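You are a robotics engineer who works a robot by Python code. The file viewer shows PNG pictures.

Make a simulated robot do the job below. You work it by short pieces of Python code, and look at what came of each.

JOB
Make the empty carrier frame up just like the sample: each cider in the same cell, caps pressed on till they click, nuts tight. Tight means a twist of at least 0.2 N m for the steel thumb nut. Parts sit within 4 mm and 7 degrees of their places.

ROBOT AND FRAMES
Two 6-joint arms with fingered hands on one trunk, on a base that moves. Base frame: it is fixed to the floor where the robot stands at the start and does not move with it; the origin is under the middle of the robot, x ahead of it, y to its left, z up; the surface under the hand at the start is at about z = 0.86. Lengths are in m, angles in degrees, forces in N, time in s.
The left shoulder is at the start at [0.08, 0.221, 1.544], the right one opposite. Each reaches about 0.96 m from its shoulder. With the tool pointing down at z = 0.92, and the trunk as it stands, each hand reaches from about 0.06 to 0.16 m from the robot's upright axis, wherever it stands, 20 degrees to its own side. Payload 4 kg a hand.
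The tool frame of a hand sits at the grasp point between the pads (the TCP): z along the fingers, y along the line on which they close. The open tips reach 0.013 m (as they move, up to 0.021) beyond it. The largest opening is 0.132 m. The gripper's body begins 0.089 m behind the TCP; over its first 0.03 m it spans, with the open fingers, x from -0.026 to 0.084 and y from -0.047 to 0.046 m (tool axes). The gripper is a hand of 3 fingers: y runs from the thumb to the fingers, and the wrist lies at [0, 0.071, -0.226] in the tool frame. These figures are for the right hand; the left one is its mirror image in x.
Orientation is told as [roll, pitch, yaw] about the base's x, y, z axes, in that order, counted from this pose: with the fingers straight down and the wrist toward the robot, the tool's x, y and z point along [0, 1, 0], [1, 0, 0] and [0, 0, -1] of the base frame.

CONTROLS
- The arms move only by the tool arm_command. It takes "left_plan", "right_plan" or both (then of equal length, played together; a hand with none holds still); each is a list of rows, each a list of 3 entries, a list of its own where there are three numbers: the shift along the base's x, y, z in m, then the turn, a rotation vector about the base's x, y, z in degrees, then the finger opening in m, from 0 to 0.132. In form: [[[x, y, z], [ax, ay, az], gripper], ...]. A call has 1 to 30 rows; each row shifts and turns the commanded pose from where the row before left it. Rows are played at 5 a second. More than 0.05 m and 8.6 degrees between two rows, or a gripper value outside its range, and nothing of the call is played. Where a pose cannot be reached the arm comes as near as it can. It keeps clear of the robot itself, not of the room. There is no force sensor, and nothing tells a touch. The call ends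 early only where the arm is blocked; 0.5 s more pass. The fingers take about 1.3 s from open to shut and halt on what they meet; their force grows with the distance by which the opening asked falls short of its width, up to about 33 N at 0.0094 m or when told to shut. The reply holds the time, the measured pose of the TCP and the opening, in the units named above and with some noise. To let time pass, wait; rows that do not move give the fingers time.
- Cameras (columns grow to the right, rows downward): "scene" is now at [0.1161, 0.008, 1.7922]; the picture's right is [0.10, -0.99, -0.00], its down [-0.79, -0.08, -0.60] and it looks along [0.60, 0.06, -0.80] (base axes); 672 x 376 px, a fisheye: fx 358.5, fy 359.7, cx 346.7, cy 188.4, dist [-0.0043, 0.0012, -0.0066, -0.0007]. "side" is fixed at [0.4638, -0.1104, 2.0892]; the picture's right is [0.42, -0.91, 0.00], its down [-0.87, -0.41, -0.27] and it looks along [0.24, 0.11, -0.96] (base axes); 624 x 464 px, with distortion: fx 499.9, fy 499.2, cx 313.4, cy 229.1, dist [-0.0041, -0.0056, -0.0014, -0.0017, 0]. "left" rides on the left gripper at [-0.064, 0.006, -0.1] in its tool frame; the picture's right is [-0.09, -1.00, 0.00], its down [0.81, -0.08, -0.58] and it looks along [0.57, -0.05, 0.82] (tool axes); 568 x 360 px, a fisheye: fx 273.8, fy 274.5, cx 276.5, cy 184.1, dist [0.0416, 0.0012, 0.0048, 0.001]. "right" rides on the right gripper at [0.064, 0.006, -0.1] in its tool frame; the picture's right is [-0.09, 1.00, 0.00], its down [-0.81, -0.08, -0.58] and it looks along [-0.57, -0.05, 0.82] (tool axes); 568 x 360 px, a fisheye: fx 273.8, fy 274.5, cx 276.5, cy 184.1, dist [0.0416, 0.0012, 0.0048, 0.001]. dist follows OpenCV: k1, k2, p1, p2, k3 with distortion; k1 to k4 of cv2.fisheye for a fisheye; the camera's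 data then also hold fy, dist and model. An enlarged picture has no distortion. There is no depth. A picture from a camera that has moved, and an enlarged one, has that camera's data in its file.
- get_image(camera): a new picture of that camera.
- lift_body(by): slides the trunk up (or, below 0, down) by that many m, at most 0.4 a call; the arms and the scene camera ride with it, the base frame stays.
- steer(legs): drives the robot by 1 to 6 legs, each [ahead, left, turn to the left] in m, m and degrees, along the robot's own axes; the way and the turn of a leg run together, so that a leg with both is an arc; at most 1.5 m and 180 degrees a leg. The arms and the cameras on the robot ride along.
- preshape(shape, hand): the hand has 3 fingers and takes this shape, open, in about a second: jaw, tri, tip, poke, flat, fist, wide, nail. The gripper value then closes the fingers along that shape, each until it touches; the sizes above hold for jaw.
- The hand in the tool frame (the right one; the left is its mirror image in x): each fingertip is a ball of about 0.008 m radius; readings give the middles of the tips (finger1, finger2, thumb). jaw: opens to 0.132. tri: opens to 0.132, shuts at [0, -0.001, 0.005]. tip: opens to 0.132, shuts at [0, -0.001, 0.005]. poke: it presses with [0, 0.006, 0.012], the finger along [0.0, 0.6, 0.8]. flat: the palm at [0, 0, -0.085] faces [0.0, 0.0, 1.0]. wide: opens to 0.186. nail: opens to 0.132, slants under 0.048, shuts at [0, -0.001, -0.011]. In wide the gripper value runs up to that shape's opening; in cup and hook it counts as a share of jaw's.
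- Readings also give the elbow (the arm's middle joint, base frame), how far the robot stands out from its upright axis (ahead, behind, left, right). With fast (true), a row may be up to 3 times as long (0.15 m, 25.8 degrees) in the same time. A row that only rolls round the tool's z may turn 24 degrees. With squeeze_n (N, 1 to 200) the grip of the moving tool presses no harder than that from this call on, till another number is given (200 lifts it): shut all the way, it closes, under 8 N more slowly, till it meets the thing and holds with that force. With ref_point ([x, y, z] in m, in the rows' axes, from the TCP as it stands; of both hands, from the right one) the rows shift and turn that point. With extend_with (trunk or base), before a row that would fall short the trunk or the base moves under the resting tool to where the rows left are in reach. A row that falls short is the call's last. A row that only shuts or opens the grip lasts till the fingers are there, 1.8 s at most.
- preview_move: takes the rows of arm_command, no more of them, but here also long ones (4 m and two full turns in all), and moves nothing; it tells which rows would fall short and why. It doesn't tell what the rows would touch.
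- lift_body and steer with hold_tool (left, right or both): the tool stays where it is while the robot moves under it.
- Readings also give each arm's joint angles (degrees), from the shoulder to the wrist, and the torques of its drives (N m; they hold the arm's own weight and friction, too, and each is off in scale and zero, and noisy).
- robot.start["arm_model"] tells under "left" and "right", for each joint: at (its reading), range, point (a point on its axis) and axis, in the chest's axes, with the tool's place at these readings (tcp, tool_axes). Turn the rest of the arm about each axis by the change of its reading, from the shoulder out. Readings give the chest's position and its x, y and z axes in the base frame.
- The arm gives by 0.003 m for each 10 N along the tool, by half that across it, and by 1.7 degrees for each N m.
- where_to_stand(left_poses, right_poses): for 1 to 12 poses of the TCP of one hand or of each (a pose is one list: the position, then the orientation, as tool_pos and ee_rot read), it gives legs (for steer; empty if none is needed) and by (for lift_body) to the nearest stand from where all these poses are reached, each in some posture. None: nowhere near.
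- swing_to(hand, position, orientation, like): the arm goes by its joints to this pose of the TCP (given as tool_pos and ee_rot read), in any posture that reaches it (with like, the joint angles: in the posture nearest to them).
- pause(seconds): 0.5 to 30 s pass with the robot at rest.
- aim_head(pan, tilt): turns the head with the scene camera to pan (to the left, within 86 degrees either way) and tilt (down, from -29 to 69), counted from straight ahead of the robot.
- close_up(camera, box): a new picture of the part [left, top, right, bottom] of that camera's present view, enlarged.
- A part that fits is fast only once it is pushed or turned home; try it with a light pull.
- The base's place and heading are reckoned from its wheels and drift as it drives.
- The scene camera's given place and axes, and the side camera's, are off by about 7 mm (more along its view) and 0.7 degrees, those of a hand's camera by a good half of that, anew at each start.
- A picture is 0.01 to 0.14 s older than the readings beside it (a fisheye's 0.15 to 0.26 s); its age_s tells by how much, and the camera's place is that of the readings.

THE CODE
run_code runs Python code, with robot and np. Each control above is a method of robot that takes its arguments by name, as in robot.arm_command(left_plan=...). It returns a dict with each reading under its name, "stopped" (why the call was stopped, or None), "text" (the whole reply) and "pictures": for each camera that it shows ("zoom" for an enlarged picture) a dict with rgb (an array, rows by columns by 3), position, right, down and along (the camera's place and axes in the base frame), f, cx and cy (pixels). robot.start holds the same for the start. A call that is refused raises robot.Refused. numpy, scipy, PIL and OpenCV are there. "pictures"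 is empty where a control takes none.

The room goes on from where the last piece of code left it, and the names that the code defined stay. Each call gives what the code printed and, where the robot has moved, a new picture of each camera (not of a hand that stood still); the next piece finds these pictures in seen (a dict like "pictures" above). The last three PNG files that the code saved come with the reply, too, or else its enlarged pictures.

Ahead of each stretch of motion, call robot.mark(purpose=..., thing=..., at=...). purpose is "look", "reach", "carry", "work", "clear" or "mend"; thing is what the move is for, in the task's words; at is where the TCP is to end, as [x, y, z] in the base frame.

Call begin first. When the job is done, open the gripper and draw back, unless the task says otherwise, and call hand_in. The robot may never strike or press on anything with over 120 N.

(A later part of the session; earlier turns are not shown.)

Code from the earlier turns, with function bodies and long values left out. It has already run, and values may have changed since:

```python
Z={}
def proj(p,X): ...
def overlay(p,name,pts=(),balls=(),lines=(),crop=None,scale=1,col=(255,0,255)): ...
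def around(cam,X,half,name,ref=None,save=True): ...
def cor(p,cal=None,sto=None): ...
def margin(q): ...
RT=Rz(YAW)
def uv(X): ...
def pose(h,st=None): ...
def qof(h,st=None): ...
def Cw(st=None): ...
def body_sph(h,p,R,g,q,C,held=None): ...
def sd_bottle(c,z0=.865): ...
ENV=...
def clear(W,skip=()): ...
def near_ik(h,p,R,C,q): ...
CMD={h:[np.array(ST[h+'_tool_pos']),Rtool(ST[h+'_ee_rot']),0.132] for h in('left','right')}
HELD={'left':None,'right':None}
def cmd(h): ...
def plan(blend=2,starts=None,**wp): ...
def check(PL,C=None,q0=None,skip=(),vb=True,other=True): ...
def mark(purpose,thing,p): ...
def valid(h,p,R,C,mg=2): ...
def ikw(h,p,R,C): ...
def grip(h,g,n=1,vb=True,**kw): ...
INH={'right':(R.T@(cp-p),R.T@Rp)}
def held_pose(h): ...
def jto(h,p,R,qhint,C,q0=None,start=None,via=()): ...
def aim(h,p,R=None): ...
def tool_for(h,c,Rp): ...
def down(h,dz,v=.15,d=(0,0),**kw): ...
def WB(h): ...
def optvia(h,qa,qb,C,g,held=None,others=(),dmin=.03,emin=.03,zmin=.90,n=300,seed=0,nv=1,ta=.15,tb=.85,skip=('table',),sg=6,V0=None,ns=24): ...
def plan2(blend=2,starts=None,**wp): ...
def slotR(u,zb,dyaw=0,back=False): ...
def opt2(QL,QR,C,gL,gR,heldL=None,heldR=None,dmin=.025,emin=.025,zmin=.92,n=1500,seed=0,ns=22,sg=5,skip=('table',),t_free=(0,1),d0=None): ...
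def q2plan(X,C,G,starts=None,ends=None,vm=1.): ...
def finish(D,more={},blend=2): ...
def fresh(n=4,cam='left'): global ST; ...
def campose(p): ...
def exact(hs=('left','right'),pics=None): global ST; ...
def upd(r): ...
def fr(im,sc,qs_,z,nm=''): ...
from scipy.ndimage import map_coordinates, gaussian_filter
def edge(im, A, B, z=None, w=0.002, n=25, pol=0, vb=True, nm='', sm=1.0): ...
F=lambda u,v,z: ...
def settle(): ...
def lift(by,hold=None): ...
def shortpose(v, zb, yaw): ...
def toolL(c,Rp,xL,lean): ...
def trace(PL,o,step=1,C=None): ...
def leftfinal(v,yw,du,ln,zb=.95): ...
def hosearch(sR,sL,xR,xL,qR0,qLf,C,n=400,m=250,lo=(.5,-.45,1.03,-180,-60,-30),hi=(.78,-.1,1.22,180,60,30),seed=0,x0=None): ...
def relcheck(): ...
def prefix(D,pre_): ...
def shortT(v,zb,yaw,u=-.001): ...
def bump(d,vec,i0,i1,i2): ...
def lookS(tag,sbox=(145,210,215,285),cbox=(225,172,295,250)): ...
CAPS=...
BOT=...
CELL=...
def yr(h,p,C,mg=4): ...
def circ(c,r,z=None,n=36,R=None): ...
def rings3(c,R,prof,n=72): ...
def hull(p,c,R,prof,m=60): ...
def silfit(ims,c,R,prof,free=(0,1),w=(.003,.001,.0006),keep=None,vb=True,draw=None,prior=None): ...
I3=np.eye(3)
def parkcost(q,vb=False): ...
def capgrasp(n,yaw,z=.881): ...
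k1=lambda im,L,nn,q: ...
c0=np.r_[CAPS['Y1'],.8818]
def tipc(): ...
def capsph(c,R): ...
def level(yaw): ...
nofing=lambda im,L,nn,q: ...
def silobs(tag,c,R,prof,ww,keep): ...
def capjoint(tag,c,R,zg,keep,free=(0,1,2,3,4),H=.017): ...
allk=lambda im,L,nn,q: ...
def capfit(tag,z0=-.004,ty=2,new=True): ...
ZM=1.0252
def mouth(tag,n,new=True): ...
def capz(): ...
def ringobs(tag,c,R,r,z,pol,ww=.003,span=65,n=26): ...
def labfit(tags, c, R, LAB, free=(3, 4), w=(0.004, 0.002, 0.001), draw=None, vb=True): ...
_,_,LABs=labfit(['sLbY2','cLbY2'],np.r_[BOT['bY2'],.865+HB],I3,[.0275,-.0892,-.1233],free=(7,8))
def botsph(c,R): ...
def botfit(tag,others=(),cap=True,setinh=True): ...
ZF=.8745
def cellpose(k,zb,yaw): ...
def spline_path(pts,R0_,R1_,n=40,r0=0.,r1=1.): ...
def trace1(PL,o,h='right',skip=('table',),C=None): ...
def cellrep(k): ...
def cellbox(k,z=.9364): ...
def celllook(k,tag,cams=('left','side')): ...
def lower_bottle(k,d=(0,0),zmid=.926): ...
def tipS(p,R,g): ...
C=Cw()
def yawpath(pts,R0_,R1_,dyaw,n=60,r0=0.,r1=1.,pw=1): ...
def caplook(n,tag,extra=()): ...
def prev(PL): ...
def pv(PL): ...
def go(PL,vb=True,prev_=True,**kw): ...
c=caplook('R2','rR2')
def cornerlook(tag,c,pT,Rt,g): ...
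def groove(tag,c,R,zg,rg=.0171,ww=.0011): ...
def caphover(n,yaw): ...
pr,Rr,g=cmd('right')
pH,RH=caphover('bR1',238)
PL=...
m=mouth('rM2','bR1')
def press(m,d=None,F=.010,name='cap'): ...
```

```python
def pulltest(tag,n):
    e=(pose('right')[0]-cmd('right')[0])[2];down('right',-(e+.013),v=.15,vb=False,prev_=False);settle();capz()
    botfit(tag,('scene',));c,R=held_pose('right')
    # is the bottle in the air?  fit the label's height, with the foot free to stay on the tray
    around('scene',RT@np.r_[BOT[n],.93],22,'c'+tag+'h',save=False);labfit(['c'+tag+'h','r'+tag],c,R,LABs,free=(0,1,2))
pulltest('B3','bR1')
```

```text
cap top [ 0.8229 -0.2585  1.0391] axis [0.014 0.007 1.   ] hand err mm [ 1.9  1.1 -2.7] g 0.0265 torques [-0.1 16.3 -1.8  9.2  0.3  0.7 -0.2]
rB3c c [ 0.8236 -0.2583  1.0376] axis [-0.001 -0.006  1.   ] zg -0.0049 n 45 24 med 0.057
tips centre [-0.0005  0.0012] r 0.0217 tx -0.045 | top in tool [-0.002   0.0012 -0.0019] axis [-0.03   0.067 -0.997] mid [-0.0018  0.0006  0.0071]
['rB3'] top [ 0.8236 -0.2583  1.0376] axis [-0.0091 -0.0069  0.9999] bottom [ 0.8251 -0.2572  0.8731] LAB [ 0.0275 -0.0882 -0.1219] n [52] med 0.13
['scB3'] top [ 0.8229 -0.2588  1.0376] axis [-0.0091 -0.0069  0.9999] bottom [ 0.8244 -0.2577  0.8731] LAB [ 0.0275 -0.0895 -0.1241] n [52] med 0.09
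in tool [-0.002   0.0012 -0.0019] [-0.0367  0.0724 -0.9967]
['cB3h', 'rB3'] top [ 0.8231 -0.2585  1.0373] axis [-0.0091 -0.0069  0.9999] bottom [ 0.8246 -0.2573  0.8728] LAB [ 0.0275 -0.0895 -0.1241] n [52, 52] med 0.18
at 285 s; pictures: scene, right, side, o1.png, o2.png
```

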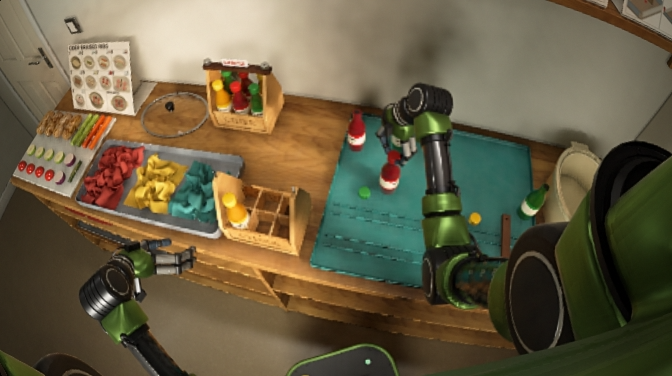

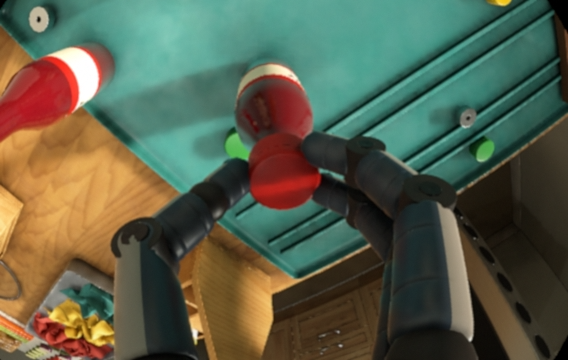

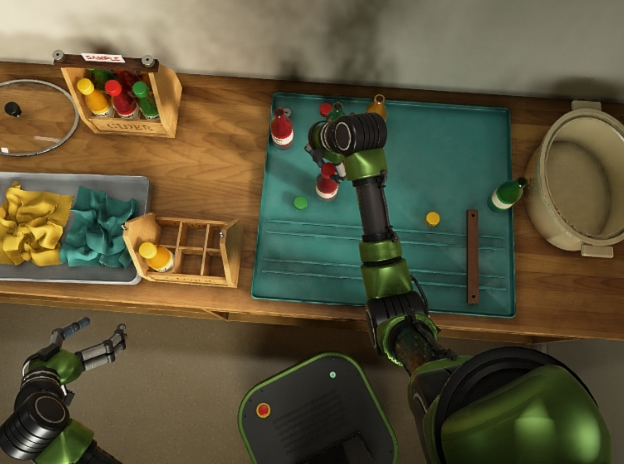

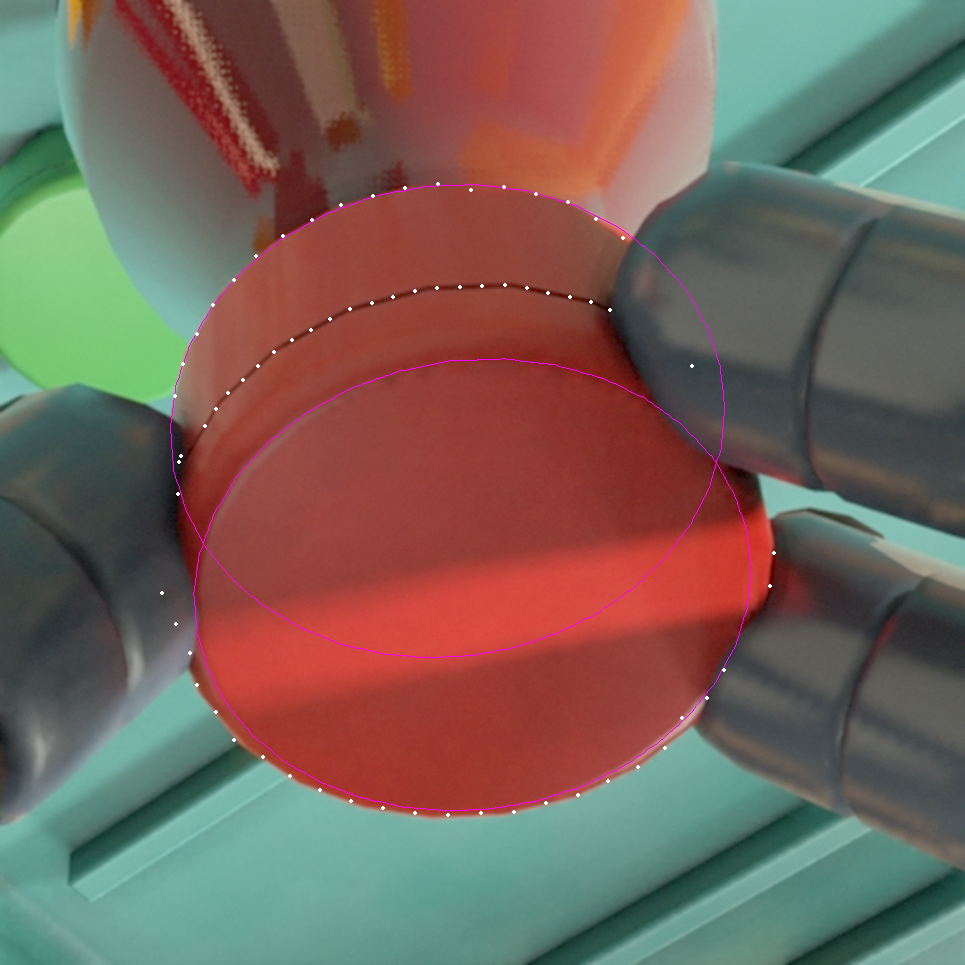

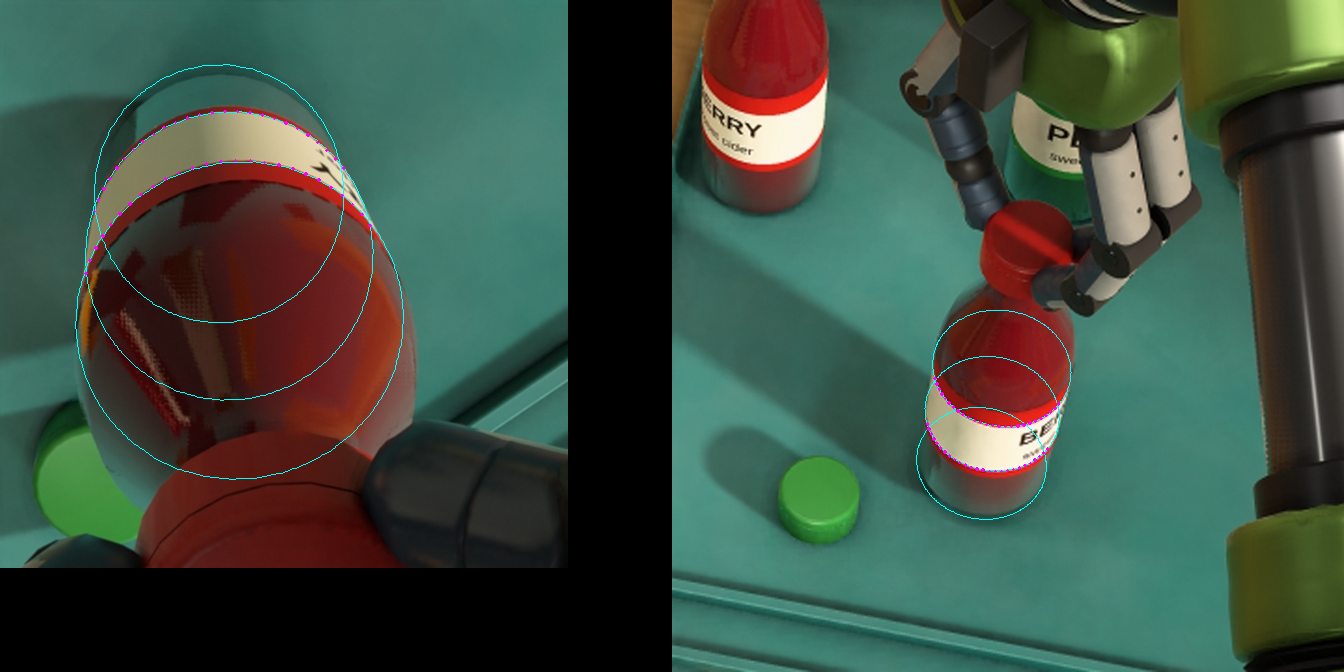

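```python
ENV.pop('bR1',None)
pr,Rr,g=cmd('right');pH,RH=cellpose('BM',.952,266);pe,Re=cellpose('BM',ZF,266)
PL=plan(blend=3,right=[dict(path=yawpath([pr,pr+[-.002,.018,.04],[.80,-.15,1.11],[.77,-.04,1.122],[.725,.033,1.122],pH],Rr,RH,28),v=.85)])
o=check(PL,skip=('table',));trace1(PL,o)
for g in(.027,.045): print(g,clear(body_sph('right',pe,Re,g,near_ik('right',pe,Re,C,o['right']['q']),C),('table',)))
assert o['right']['mg'][0]>3 and o['right']['cl'][0]>.008
mark('carry','berry cider',pe)
go(PL);settle();botfit('B4',('scene',));cellrep('BM');celllook('BM','C3')
```

```text
right rows 14 margin (20.5, 13.5, 'j5') clear (0.0169, 'slatB', 34, 12.5) maxstep 4 q [-22.  30.  85.  20. -85. 152.]
arm-arm [ 0.2203  7.     60.     14.    ]
0 [ 0.824 -0.26   1.038] yaw 238 g 0.000 28.1 G1 42 zmin 0.874
1 [ 0.824 -0.258  1.044] yaw 238 g 0.000 27.4 G1 42 zmin 0.880
2 [ 0.822 -0.249  1.059] yaw 240 g 0.000 27.0 G1 42 zmin 0.894
3 [ 0.819 -0.23   1.078] yaw 242 g 0.000 33.8 G1 42 zmin 0.913
4 [ 0.812 -0.201  1.096] yaw 244 g 0.000 49.5 G1 46 zmin 0.931
5 [ 0.804 -0.167  1.106] yaw 247 g 0.000 59.6 G1 48 zmin 0.942
6 [ 0.796 -0.132  1.112] yaw 249 g 0.000 71.8 G1 50 zmin 0.948
7 [ 0.786 -0.096  1.117] yaw 252 g 0.000 56.4 wallR 44 zmin 0.952
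8 [ 0.776 -0.061  1.12 ] yaw 255 g 0.000 39.0 wallR 44 zmin 0.956
9 [ 0.763 -0.027  1.122] yaw 257 g 0.000 30.1 wallR 46 zmin 0.958
10 [0.744 0.004 1.122] yaw 260 g 0.000 26.6 slatB 44 zmin 0.958
11 [0.72  0.029 1.121] yaw 262 g 0.000 19.9 divSR 46 zmin 0.956
12 [0.696 0.044 1.118] yaw 264 g 0.000 17.9 divSR 50 zmin 0.953
13 [0.68  0.05  1.115] yaw 266 g 0.000 17.1 slatB 34 zmin 0.951
14 [0.674 0.052 1.114] yaw 266 g 0.000 17.7 divL 44 zmin 0.950
0.027 (0.032028103026344866, 'wallL', 19)
0.045 (0.028415807628341713, 'wallL', 19)
right p [0.6759 0.0518 1.1145] yaw -94.2 z [-0.045 -0.073 -0.996] err mm [ 1.7 -0.   0.1] deg [-0.2  0.2 -0.1] g 0.0259 q [-22.3  29.9  85.1  20.  -84.9 151.8]
rB4c c [0.6741 0.0509 1.117 ] axis [ 0.019 -0.016  1.   ] zg -0.0049 n 47 23 med 0.044
tips centre [-0.0018  0.0008] r 0.0213 tx -0.012 | top in tool [-0.0018  0.0012 -0.0024] axis [-0.02   0.091 -0.996] mid [-0.0016  0.0004  0.0066]
['rB4'] top [0.6741 0.0509 1.117 ] axis [ 0.0125 -0.0143  0.9998] bottom [0.672  0.0532 0.9525] LAB [ 0.0275 -0.0882 -0.1219] n [52] med 0.11
['scB4'] top [0.6741 0.0524 1.117 ] axis [ 0.0125 -0.0143  0.9998] bottom [0.672  0.0547 0.9525] LAB [ 0.0275 -0.0895 -0.1241] n [52] med 0.06
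in tool [-0.0018  0.0012 -0.0024] [-0.0261  0.0896 -0.9956]
bottom - cell mm [-0.2  2.3] zb 0.9525 tilt deg [ 0.72 -0.82] hand err [ 1.6 -0.  -0. ]
at 289 s; pictures: scene, right, side, o1.png, o2.png, o3.png
```

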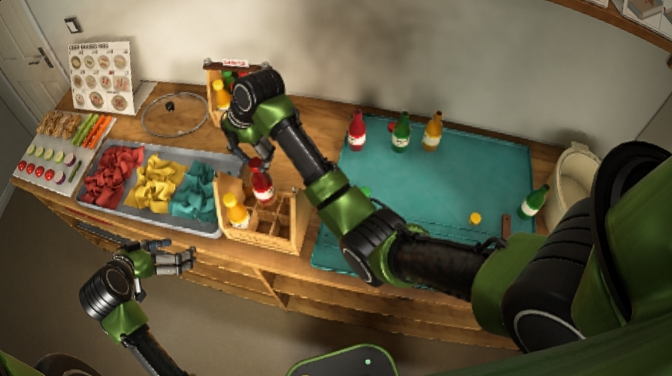

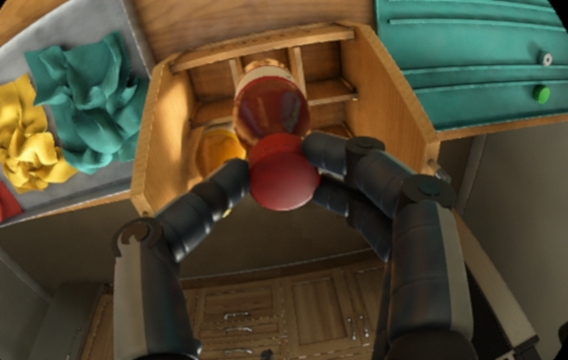

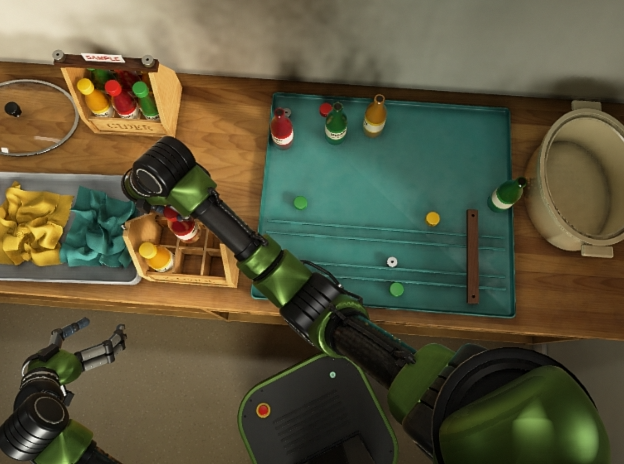

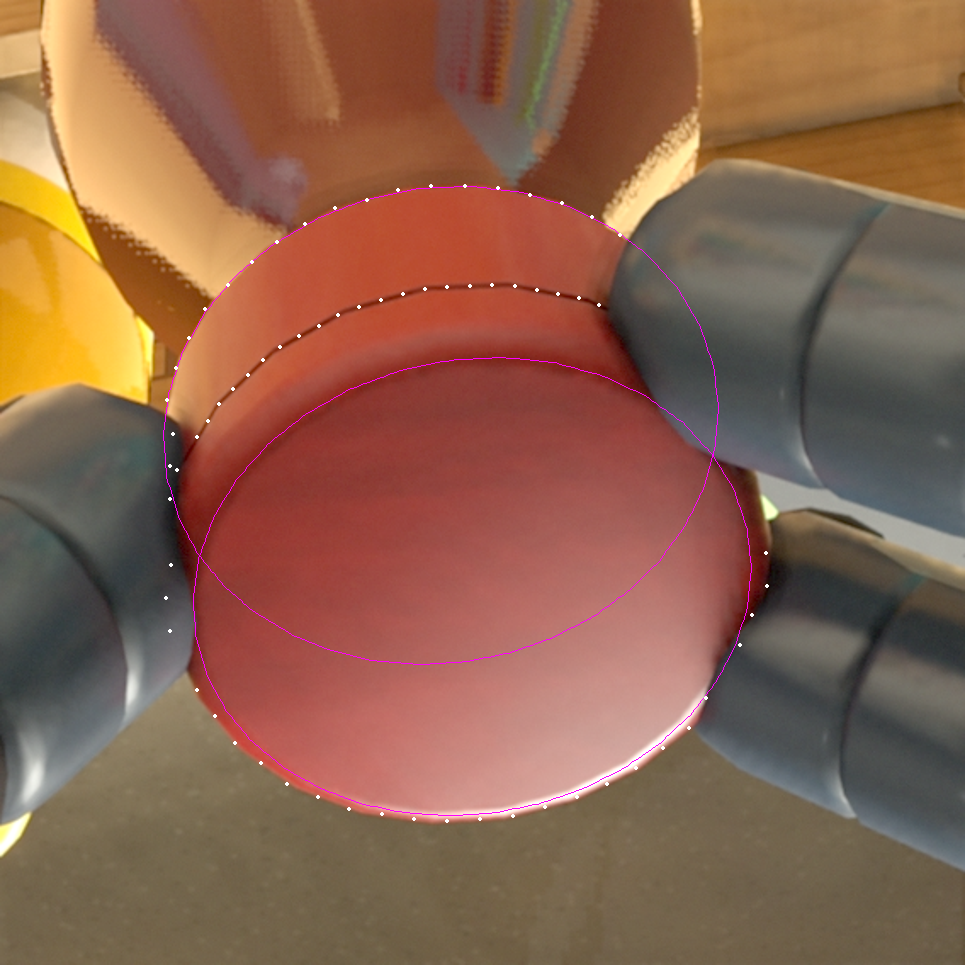

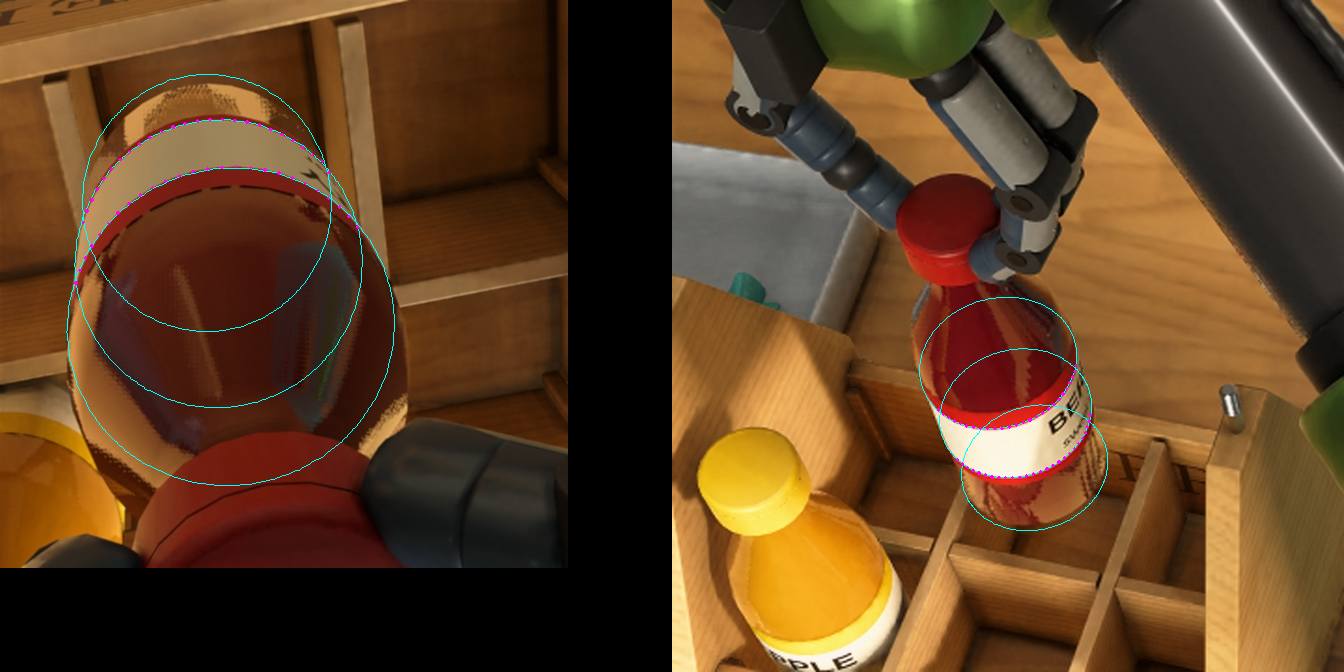

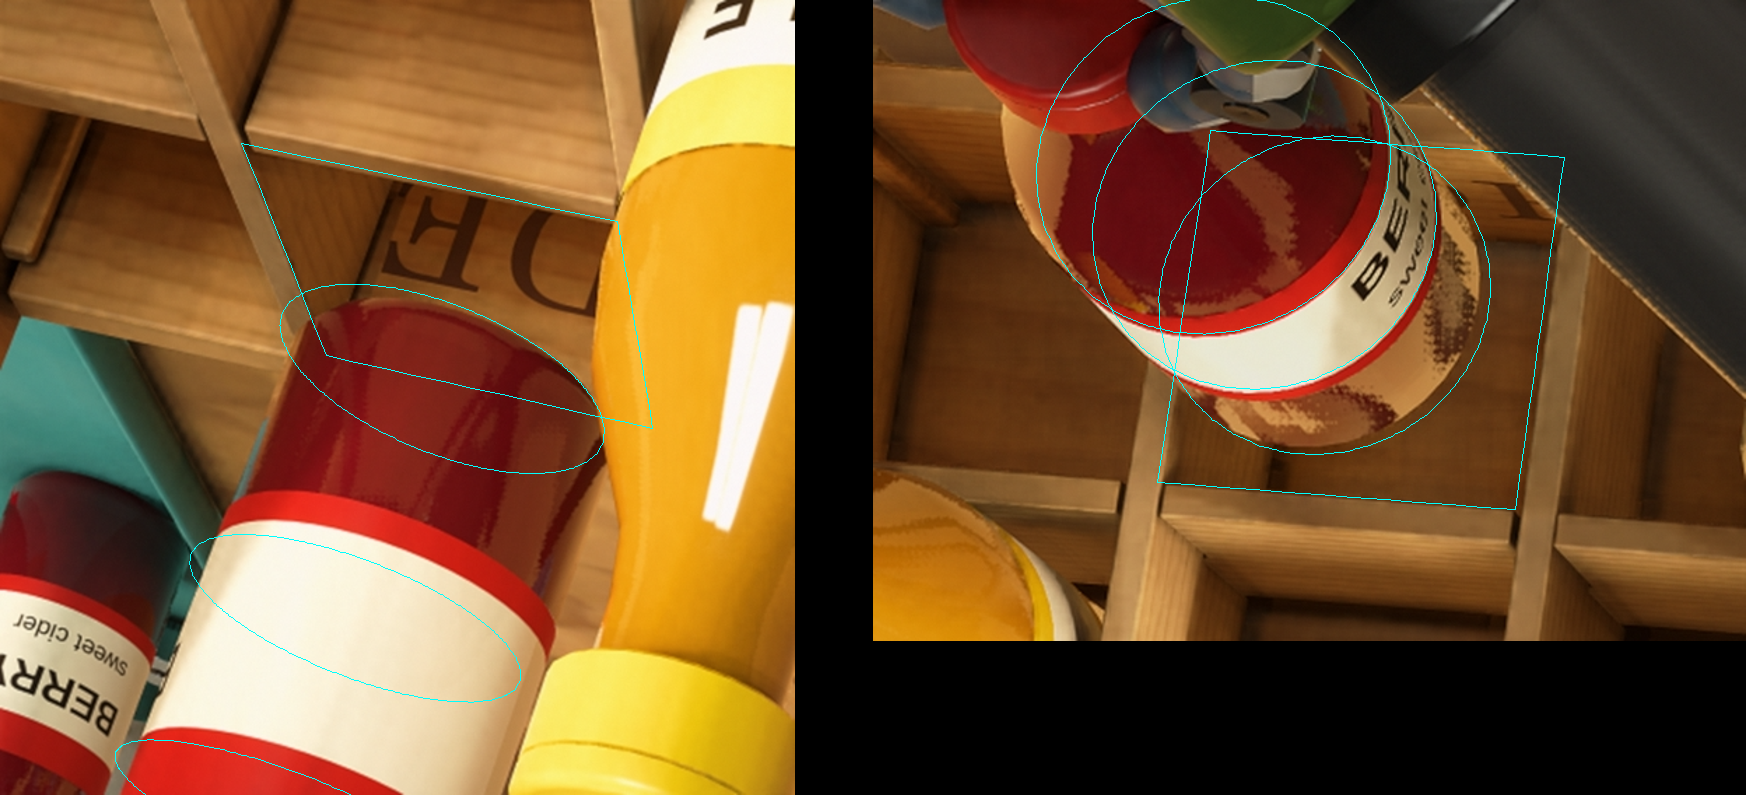

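```python
ok=lower_bottle('BM',d=(0,-.001))
celllook('BM','C4')
for n in('G1','G2','Y2'):
    for z in(.881,.93): print(n,z,yr('right',np.r_[CAPS[n],z],Cw()))
for n in('bG1','bG2','bY2','bR2'):
    for z in(1.024,1.085): print(n,z,yr('right',np.r_[BOT[n],z],Cw()))
for k in('BL','BR','FM','FR'):
    for z in(1.034,1.115): print(k,z,yr('right',np.r_[CELL[k],z],Cw()))
```

```text
bottom - cell mm [-0.2  1.5] zb 0.9258 tilt deg [ 0.   -0.29] hand err [ 1.5  1.7 -0.2]
bottom - cell mm [-0.7  1.9] zb 0.8754 tilt deg [-0.04 -0.37] hand err [0.8 1.9 3.6]
torques [0.42, 15.78, 0.12, 6.7, 0.0, 0.34, -0.45]
G1 0.881 [(44, 200), (220, 376)]
G1 0.93 [(84, 200), (220, 336)]
G2 0.881 [(64, 172), (184, 292)]
G2 0.93 [(76, 168), (188, 280)]
Y2 0.881 [(36, 160), (176, 296)]
Y2 0.93 [(56, 156), (180, 280)]
bG1 1.024 [(112, 184), (204, 280)]
bG1 1.085 [(92, 184), (208, 300)]
bG2 1.024 [(48, 140), (164, 256)]
bG2 1.085 [(60, 140), (164, 244)]
bY2 1.024 [(112, 176), (196, 260)]
bY2 1.085 [(92, 176), (200, 280)]
bR2 1.024 [(144, 196), (216, 272)]
bR2 1.085 [(124, 196), (220, 288)]
BL 1.034 [(140, 228), (252, 340)]
BL 1.115 [(128, 228), (252, 352)]
BR 1.034 [(132, 220), (244, 332)]
BR 1.115 [(152, 220), (248, 316)]
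FM 1.034 [(140, 232), (256, 344)]
FM 1.115 [(156, 228), (256, 328)]
FR 1.034 [(144, 228), (252, 332)]
FR 1.115 [(160, 224), (252, 316)]
at 293 s; pictures: scene, right, side, o3.png
```

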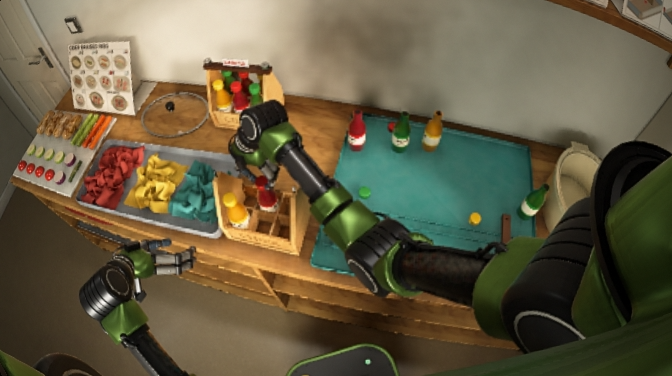

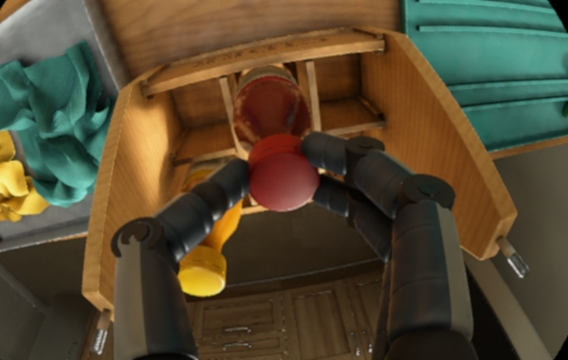

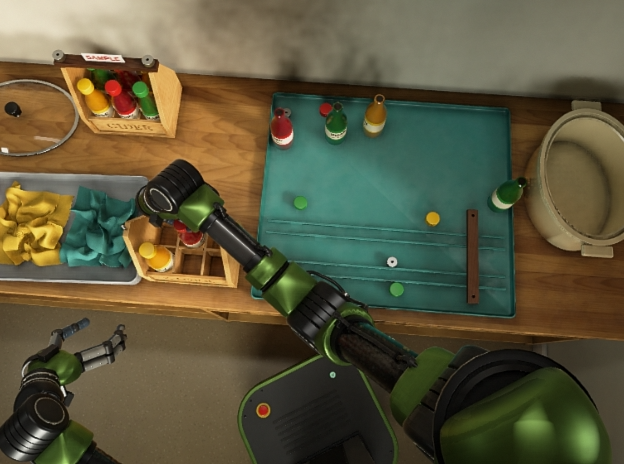

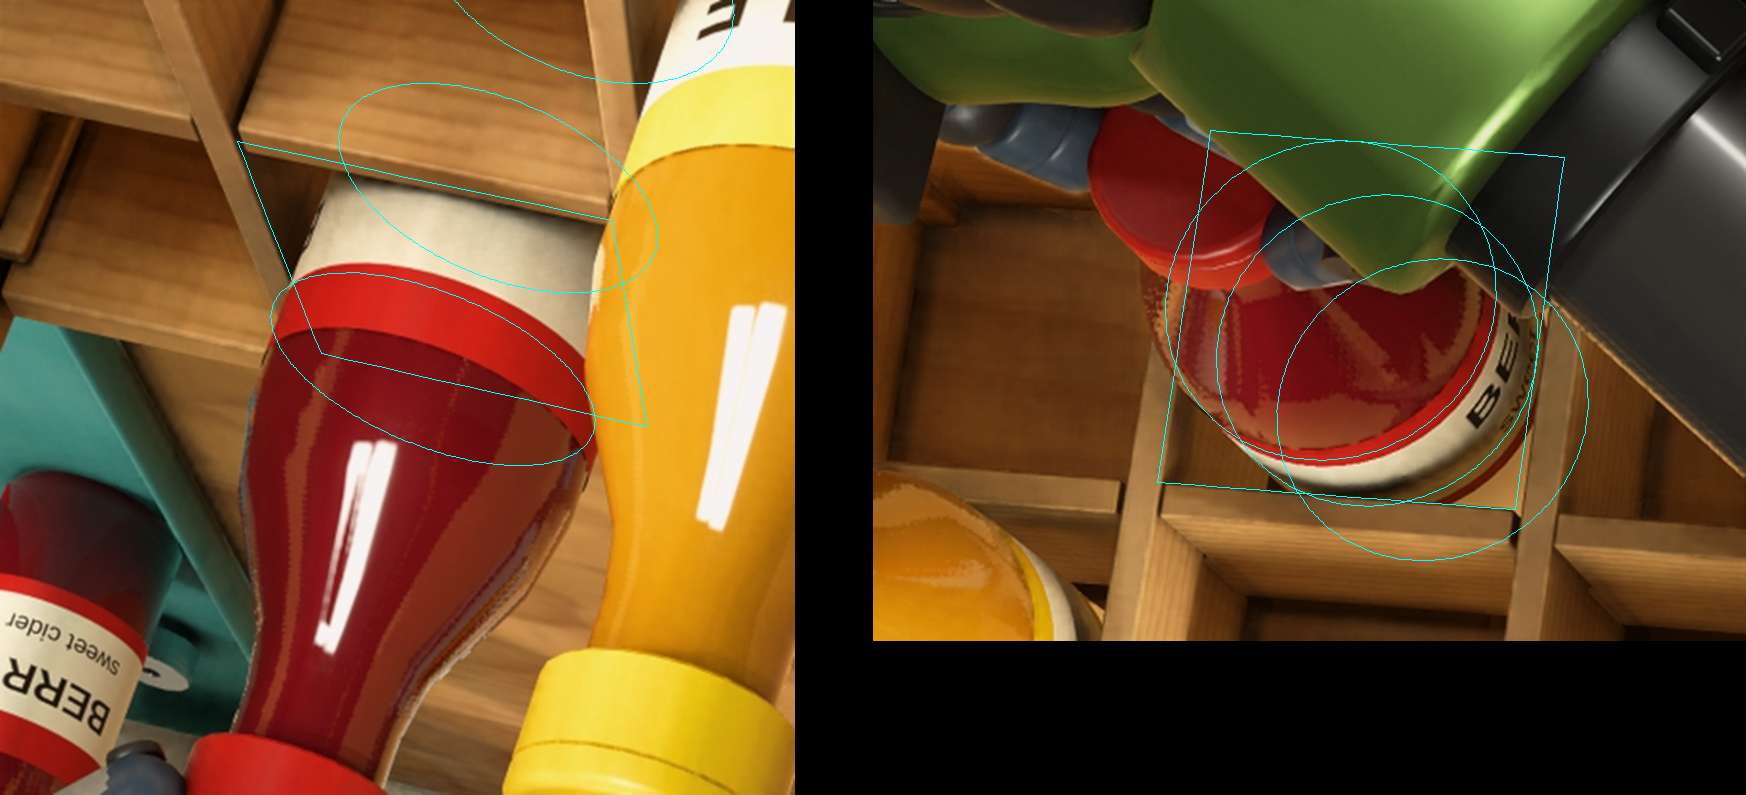

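```python
ENV['BM']=sd_bottle(CELL['BM'],ZF);HELD['right']=None
C=Cw();pr,Rr,_=cmd('right');pUp=pr+[0,0,.045]
def trial(n,yaw,dy,z=.881,via=([.72,-.02,1.13],[.73,-.2,1.08],[.69,-.38,.99])):
    pg,Rg=capgrasp(n,yaw,z)
    path=yawpath([pUp,*via,pg+[0,0,.04]],Rr,Rg,dy)
    PL=plan(blend=2,starts={'right':(pr,Rr,.046)},right=[dict(p=pUp,g=.046,v=.7),dict(path=path,g=.046,wm=16),dict(p=pg,v=.6)])
    o=check(PL,skip=('table',),vb=False)['right'];print(n,yaw,'rows',len(PL['right']),o['mg'],o['cl'],o['q'].round(0),o['qs'][-5].round(0),end=' ');print(pv(PL));return PL
for yaw,dy in((105,199),(90,184),(255,-11),(270,4)): trial('G2',yaw,dy)
cG=np.r_[CAPS['G2'],0]
around('side',RT@np.r_[.62,-.44,.87],26,'sG2',save=False)
P=cor(Z['sG2']);q=dict(P);q['rgb']=np.clip((P['rgb']/255.)**.6*330,0,255).astype('uint8')
overlay(q,'o1',lines=[[RT@(cG+[a,b,.8727]) for b in(-.04,.04)] for a in(.02,.025)]+[circ(cG,.0171,.865)],scale=1.6,col=(255,255,0))
```

```text
G2 105 rows 20 (-33.8, 10.5, 'j4') (0.0054, 'BM', 23, 0.0) [ 15. -23. 107. -40. -86. -86.] [ 15. -23. 111. -40. -90. -88.] PREVIEW: right hand would fall short: row 6, 7, 8, 9, 10, 11, 12, 13, 14, 15, 16, 17, 18, 19 (row 6: joint 5 at its end (1 is at the shoulder); short by 0.008 m and 2.0 degrees; another posture of the arm reaches the last pose; with extend_with the robot looks for a place from which the rows are in reach)
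right fingertips at the last pose, as now bent (base frame): [[0.685, -0.207, 0.876], [0.703, -0.191, 0.877], [0.717, -0.231, 0.877]]
False
G2 90 rows 20 (-33.1, 11.0, 'j4') (0.0054, 'BM', 23, 0.0) [ 16. -20. 105. -39. -95. -75.] [  16.  -20.  109.  -39. -100.  -77.] PREVIEW: right hand would fall short: row 7, 8, 9, 10, 11, 12, 13, 14, 15, 16, 17, 18, 19 (row 7: joint 5 at its end (1 is at the shoulder); short by 0.045 m and 13.0 degrees; another posture of the arm reaches the last pose; with extend_with the robot looks for a place from which the rows are in reach)
right fingertips at the last pose, as now bent (base frame): [[0.687, -0.203, 0.877], [0.709, -0.191, 0.877], [0.711, -0.234, 0.878]]
False
G2 255 rows 20 (19.6, 8.0, 'j4') (0.0054, 'BM', 23, 0.0) [ 49. -22. 106.  40. -88.  84.] [ 49. -22. 111.  40. -91.  87.] True
G2 270 rows 20 (12.5, 15.0, 'j4') (0.0054, 'BM', 23, 0.0) [ 49. -19. 104.  38. -98.  73.] [  48.  -20.  109.   39. -101.   76.] True
at 293 s; pictures: scene, side, o1.png
```

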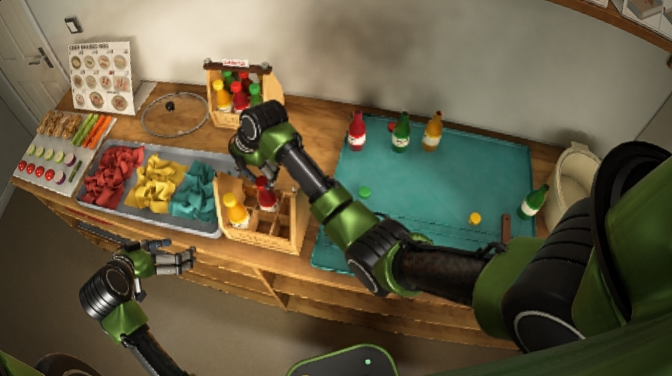

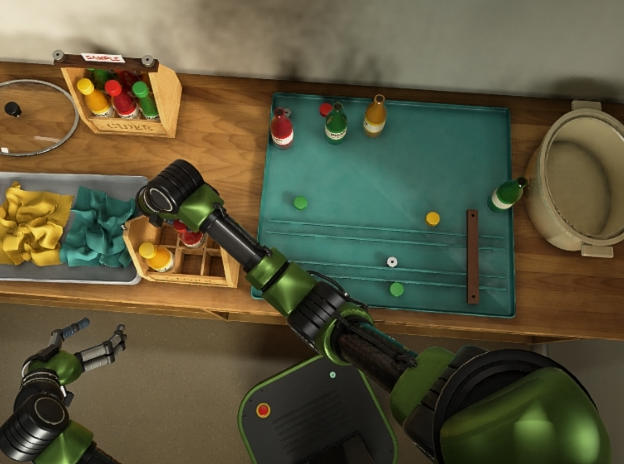

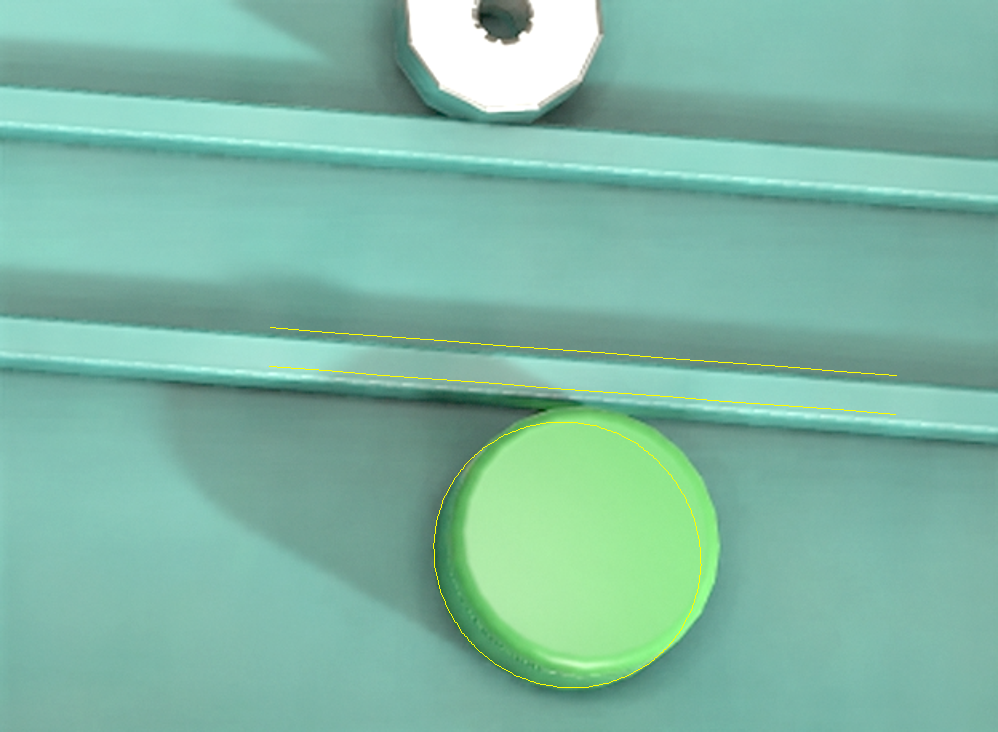

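```python
zl=CMD['left'][1][:,2]
for rows in([[[0,0,.01],(zl*20).tolist(),.07],[[0,0,.06],[0,0,0],.07]],[[[0,0,0],(zl*20).tolist(),.07],[[0,0,.06],[0,0,0],.07]],[[[0,0,.01],(zl*20+CMD['left'][1][:,0]*3).tolist(),.07],[[0,0,.06],[0,0,0],.07]]):
    try: robot.arm_command(left_plan=rows);print('PLAYED');break
    except robot.Refused as e: print(e)
INH0=INH['right']
for yaw in(190,200,335,340,345):
    pe,Re=cellpose('BL',ZF,yaw);s=[q for q in ikw('right',pe,Re,C) if q[4]<0]
    print(yaw,round(margin(s[0]),1),[clear(body_sph('right',pe,Re,g,s[0],C),('table',)) for g in(.027,.044)])
```

```text
row 1 steps farther than a row can; nothing moved
row 2 steps farther than a row can; nothing moved
row 1 steps farther than a row can; nothing moved
190 40.6 [(0.011857293999568223, 'FL', 13), (0.006984424304699881, 'FL', 13)]
200 37.5 [(0.011377061409021455, 'FL', 13), (0.0065812260192003435, 'FL', 14)]
335 23.2 [(-0.00912546797430656, 'wallL', 19), (-0.010209295406942086, 'wallL', 19)]
340 22.1 [(-0.004665754900140507, 'wallL', 19), (-0.0050910487091413905, 'wallL', 19)]
345 21.5 [(8.869863514149832e-05, 'wallL', 19), (6.372496347742396e-05, 'wallL', 19)]
at 293 s; pictures: scene, side
```

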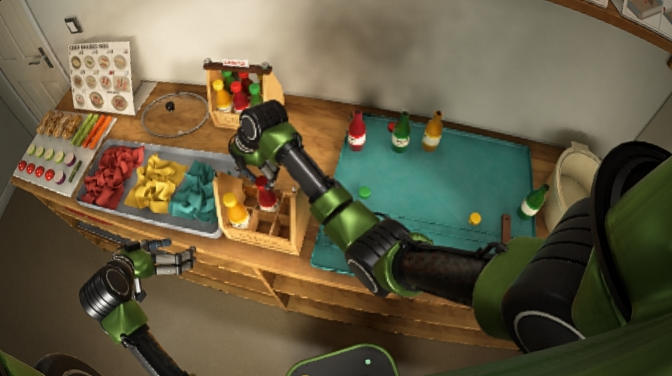

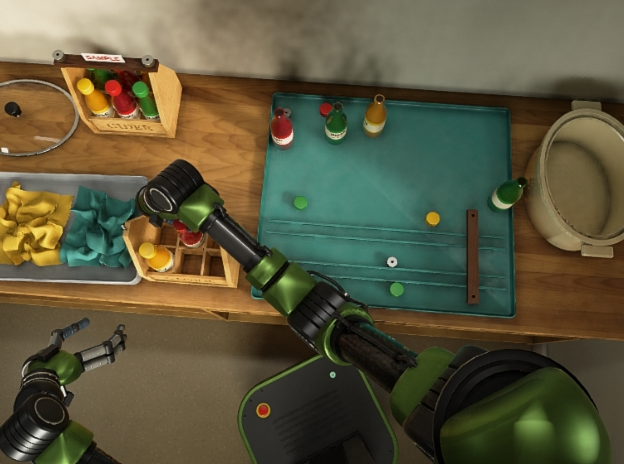

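```python
pg,Rg=capgrasp('G2',104);pHv=pg+[0,0,.036]
qUp=near_ik('right',pUp,Rr,C,qof('right'));qE=[q for q in valid('right',pHv+[0,0,.02],Rg,C) if q[4]<0][0];print(qUp,qE)
res=[]
for sd in range(3):
    V,cb=optvia('right',qUp,qE,C,.046,others=[WB('left')],dmin=.05,emin=.035,zmin=.92,ta=.06,tb=.95,n=300,nv=2,seed=sd);print(np.round(V),cb)
    path=jto('right',pHv+[0,0,.02],Rg,qE,C,q0=qUp,start=(pUp,Rr),via=V)
    PL=plan(blend=2,starts={'right':(pr,Rr,.046)},right=[dict(p=pUp,g=.046,v=.7),dict(path=path,g=.048),dict(p=pHv,v=.6)])
    o=check(PL,skip=('table',));ok=pv({'right':PL['right']+[(pg,Rg,.048)]});print(ok);res.append((PL,o,ok))
```

```text
[-22.77    27.967   82.0836  19.2233 -80.5195 149.9969] [ 15.4257 -23.6331 116.7655 -40.0655 -93.3413 -91.1174]
[[  -4.    6.  108.    4. -107.   68.]
 [   8.  -15.  116.  -11. -105.   -2.]] (np.float64(38.498165457320205), 0.239, 0.035, np.float64(0.923), np.float64(30.5))
right rows 32 margin (8.4, 12.5, 'j4') clear (0.0047, 'BM', 23, 1.5) maxstep 10 q [ 15. -23. 113. -40. -91. -89.]
arm-arm [ 0.1915  7.     32.      0.    ]
True
[[  -1.    8.   96.    4.  -88.   68.]
 [   2.  -12.  110.  -26. -106.  -20.]] (np.float64(39.668764270616904), 0.244, 0.035, np.float64(0.922), np.float64(31.6))
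right rows 32 margin (10.3, 22.0, 'j4') clear (0.0047, 'BM', 23, 1.5) maxstep 10 q [ 15. -23. 113. -40. -91. -89.]
arm-arm [ 0.1915  7.     32.      0.    ]
True
[[-10.  11. 101.  -3. -93.  76.]
 [  4.  -9. 108. -20. -97.  -8.]] (np.float64(39.95955103065016), 0.234, 0.035, np.float64(0.921), np.float64(31.9))
right rows 33 margin (18.2, 21.5, 'j4') clear (0.005, 'BM', 23, 1.5) maxstep 9 q [ 15. -23. 113. -40. -91. -89.]
arm-arm [ 0.1915  7.     32.      0.    ]
True
at 293 s; pictures: scene, side
```

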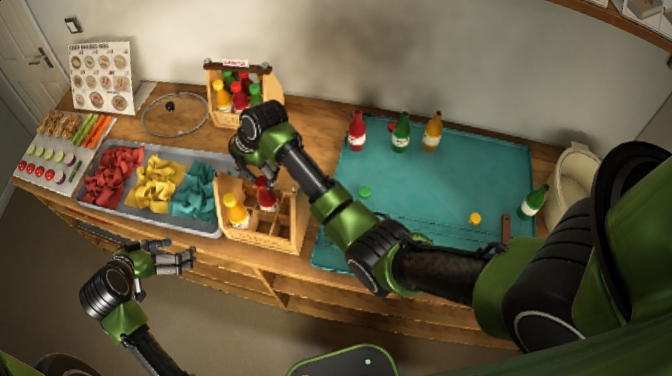

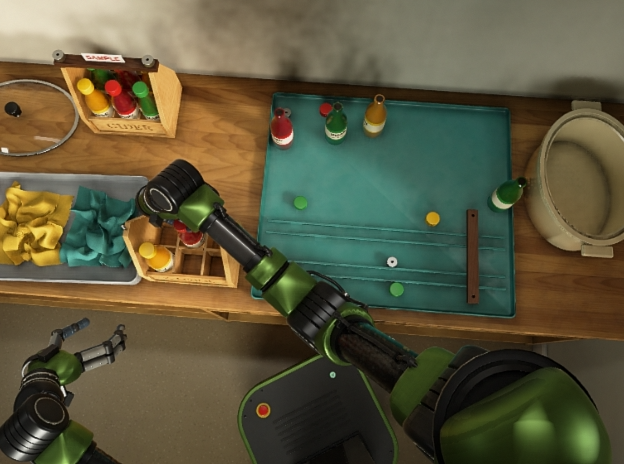

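```python
PL,o,_=res[0];L=PL['right'];trace1({'right':L[:12]},o)
def release(g,L0,thing):
    # one call: open in place, then the first rows of the way out
    p,R,_=cmd('right');mark('clear',thing,L0[-1][0]);go({'right':[(p,R,0)]+L0},vb=False,prev_=False)
release(.046,L[:4],'berry cider')
mark('reach','green cap',pg)
go({'right':L[3:]});settle()
c=caplook('G2','rG2')
```

```text
0 [0.672 0.051 1.034] yaw 266 g 0.046 5.4 BM 23 zmin 1.019
1 [0.672 0.051 1.041] yaw 266 g 0.046 5.4 BM 23 zmin 1.026
2 [0.674 0.049 1.06 ] yaw 266 g 0.046 8.6 BM 23 zmin 1.045
3 [0.684 0.033 1.072] yaw 268 g 0.046 15.2 BM 23 zmin 1.056
4 [0.702 0.003 1.068] yaw 273 g 0.046 17.0 BM 23 zmin 1.051
5 [ 0.72  -0.03   1.063] yaw 278 g 0.046 35.2 BM 20 zmin 1.044
6 [ 0.736 -0.063  1.06 ] yaw 283 g 0.046 49.2 BM 19 zmin 1.039
7 [ 0.75  -0.095  1.058] yaw 288 g 0.046 45.5 wallR 19 zmin 1.034
8 [ 0.761 -0.126  1.057] yaw 294 g 0.046 47.0 wallR 19 zmin 1.031
9 [ 0.768 -0.156  1.057] yaw 301 g 0.046 61.1 wallR 19 zmin 1.029
10 [ 0.773 -0.184  1.057] yaw 308 g 0.047 82.2 wallR 33 zmin 1.028
11 [ 0.774 -0.211  1.057] yaw 316 g 0.047 104.0 wallR 33 zmin 1.026
right p [ 0.5885 -0.4464  0.9165] yaw 103.7 z [ 0.001 -0.    -1.   ] err mm [ 0.3  0.2 -0.5] deg [-0.  -0.  -0.3] g 0.048 q [ 15.5 -23.2 112.7 -39.9 -90.5 -88.5]
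['rG2'] c [ 0.5893 -0.4451  0.8818] axis [0. 0. 1.] r 0.0171 med res mm 0.12 inl 45 / 53
cap moved by [1.3 0.6 0. ]
at 302 s; pictures: scene, right, side, o1.png
```

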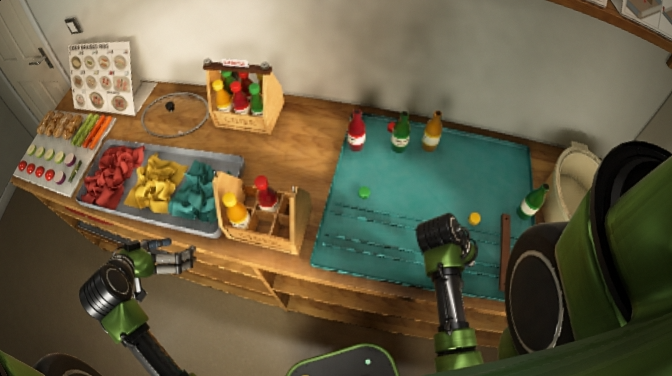

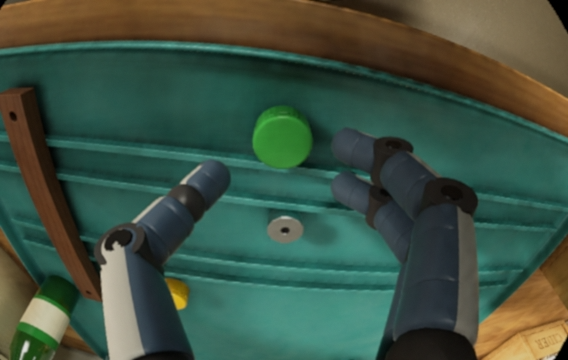

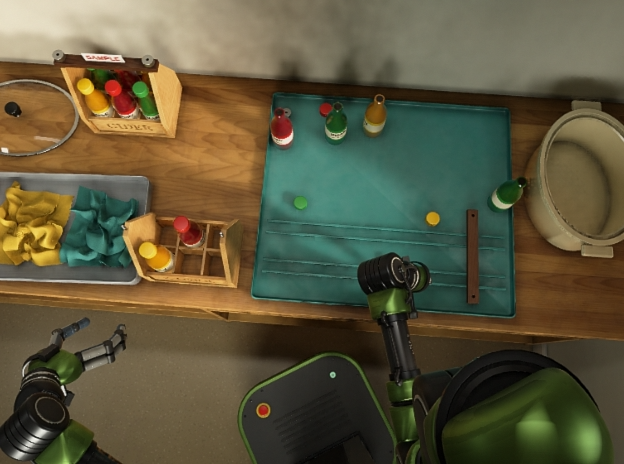

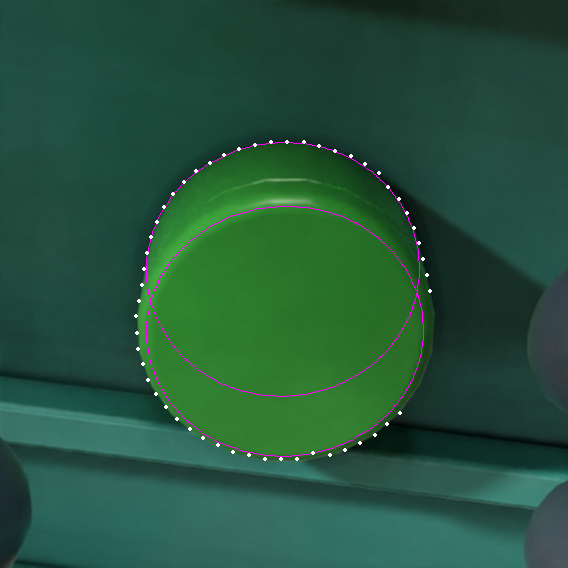

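```python
def capgrab(n,yaw,c,tag,z=.8808):
    CAPS[n]=tuple(c[:2]);pg,Rg=capgrasp(n,yaw,z);a=aim('right',pg,Rg);a['p'][2]=z+.0008
    go(plan(blend=1,right=[dict(p=a['p']+[0,0,.015],R=a['R'],v=.45),dict(p=a['p'],v=.3)]),vb=False,prev_=False)
    d=pose('right')[0]-pg;print('off',d)
    if d[2]<.0025 and np.linalg.norm(d[:2])<.004:
        grip('right',0,squeeze_n=33,vb=False);settle();capfit(tag);capz();ENV.pop(n,None)
capgrab('G2',104,c,'rH10')
pr,Rr,g=cmd('right');pH,RH=caphover('bG2',110)
PL=plan(blend=2,right=[dict(p=pr+[0,0,.02],v=.5),dict(path=yawpath([pr+[0,0,.02],[.65,-.49,.98],[.73,-.58,1.06],[.80,-.665,1.088],pH],Rr,RH,6))])
o=check(PL,skip=('table',));print(pv(PL))
```

```text
off [-0.0006 -0.001   0.001 ]
rH10 c [ 0.5886 -0.4438  0.8846] axis [0.029 0.079 0.996] zg -0.0049 n 46 23 med 0.066
tips centre [-0.0016  0.0024] r 0.0223 tx 0.020 | top in tool [-0.0006  0.0029 -0.0033] axis [-0.048  0.071 -0.996] mid [-0.0001  0.0022  0.0056]
   cap top [ 0.5886 -0.4438  0.8846] axis [0.029 0.079 0.996] hand err mm [-0.1 -0.2 -0.3] g 0.0278 torques [-0.2  2.1 -2.1  6.6 -0.6  0.  -0.2]
right rows 12 margin (21.7, 7.0, 'j4') clear (0.0325, 'nut1', 15, 1.5) maxstep 9 q [  56.   22.   93.  -23.  -86. -139.]
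arm-arm [ 0.2283 34.     42.      3.5   ]
True
at 306 s; pictures: scene, right, side, o1.png
```

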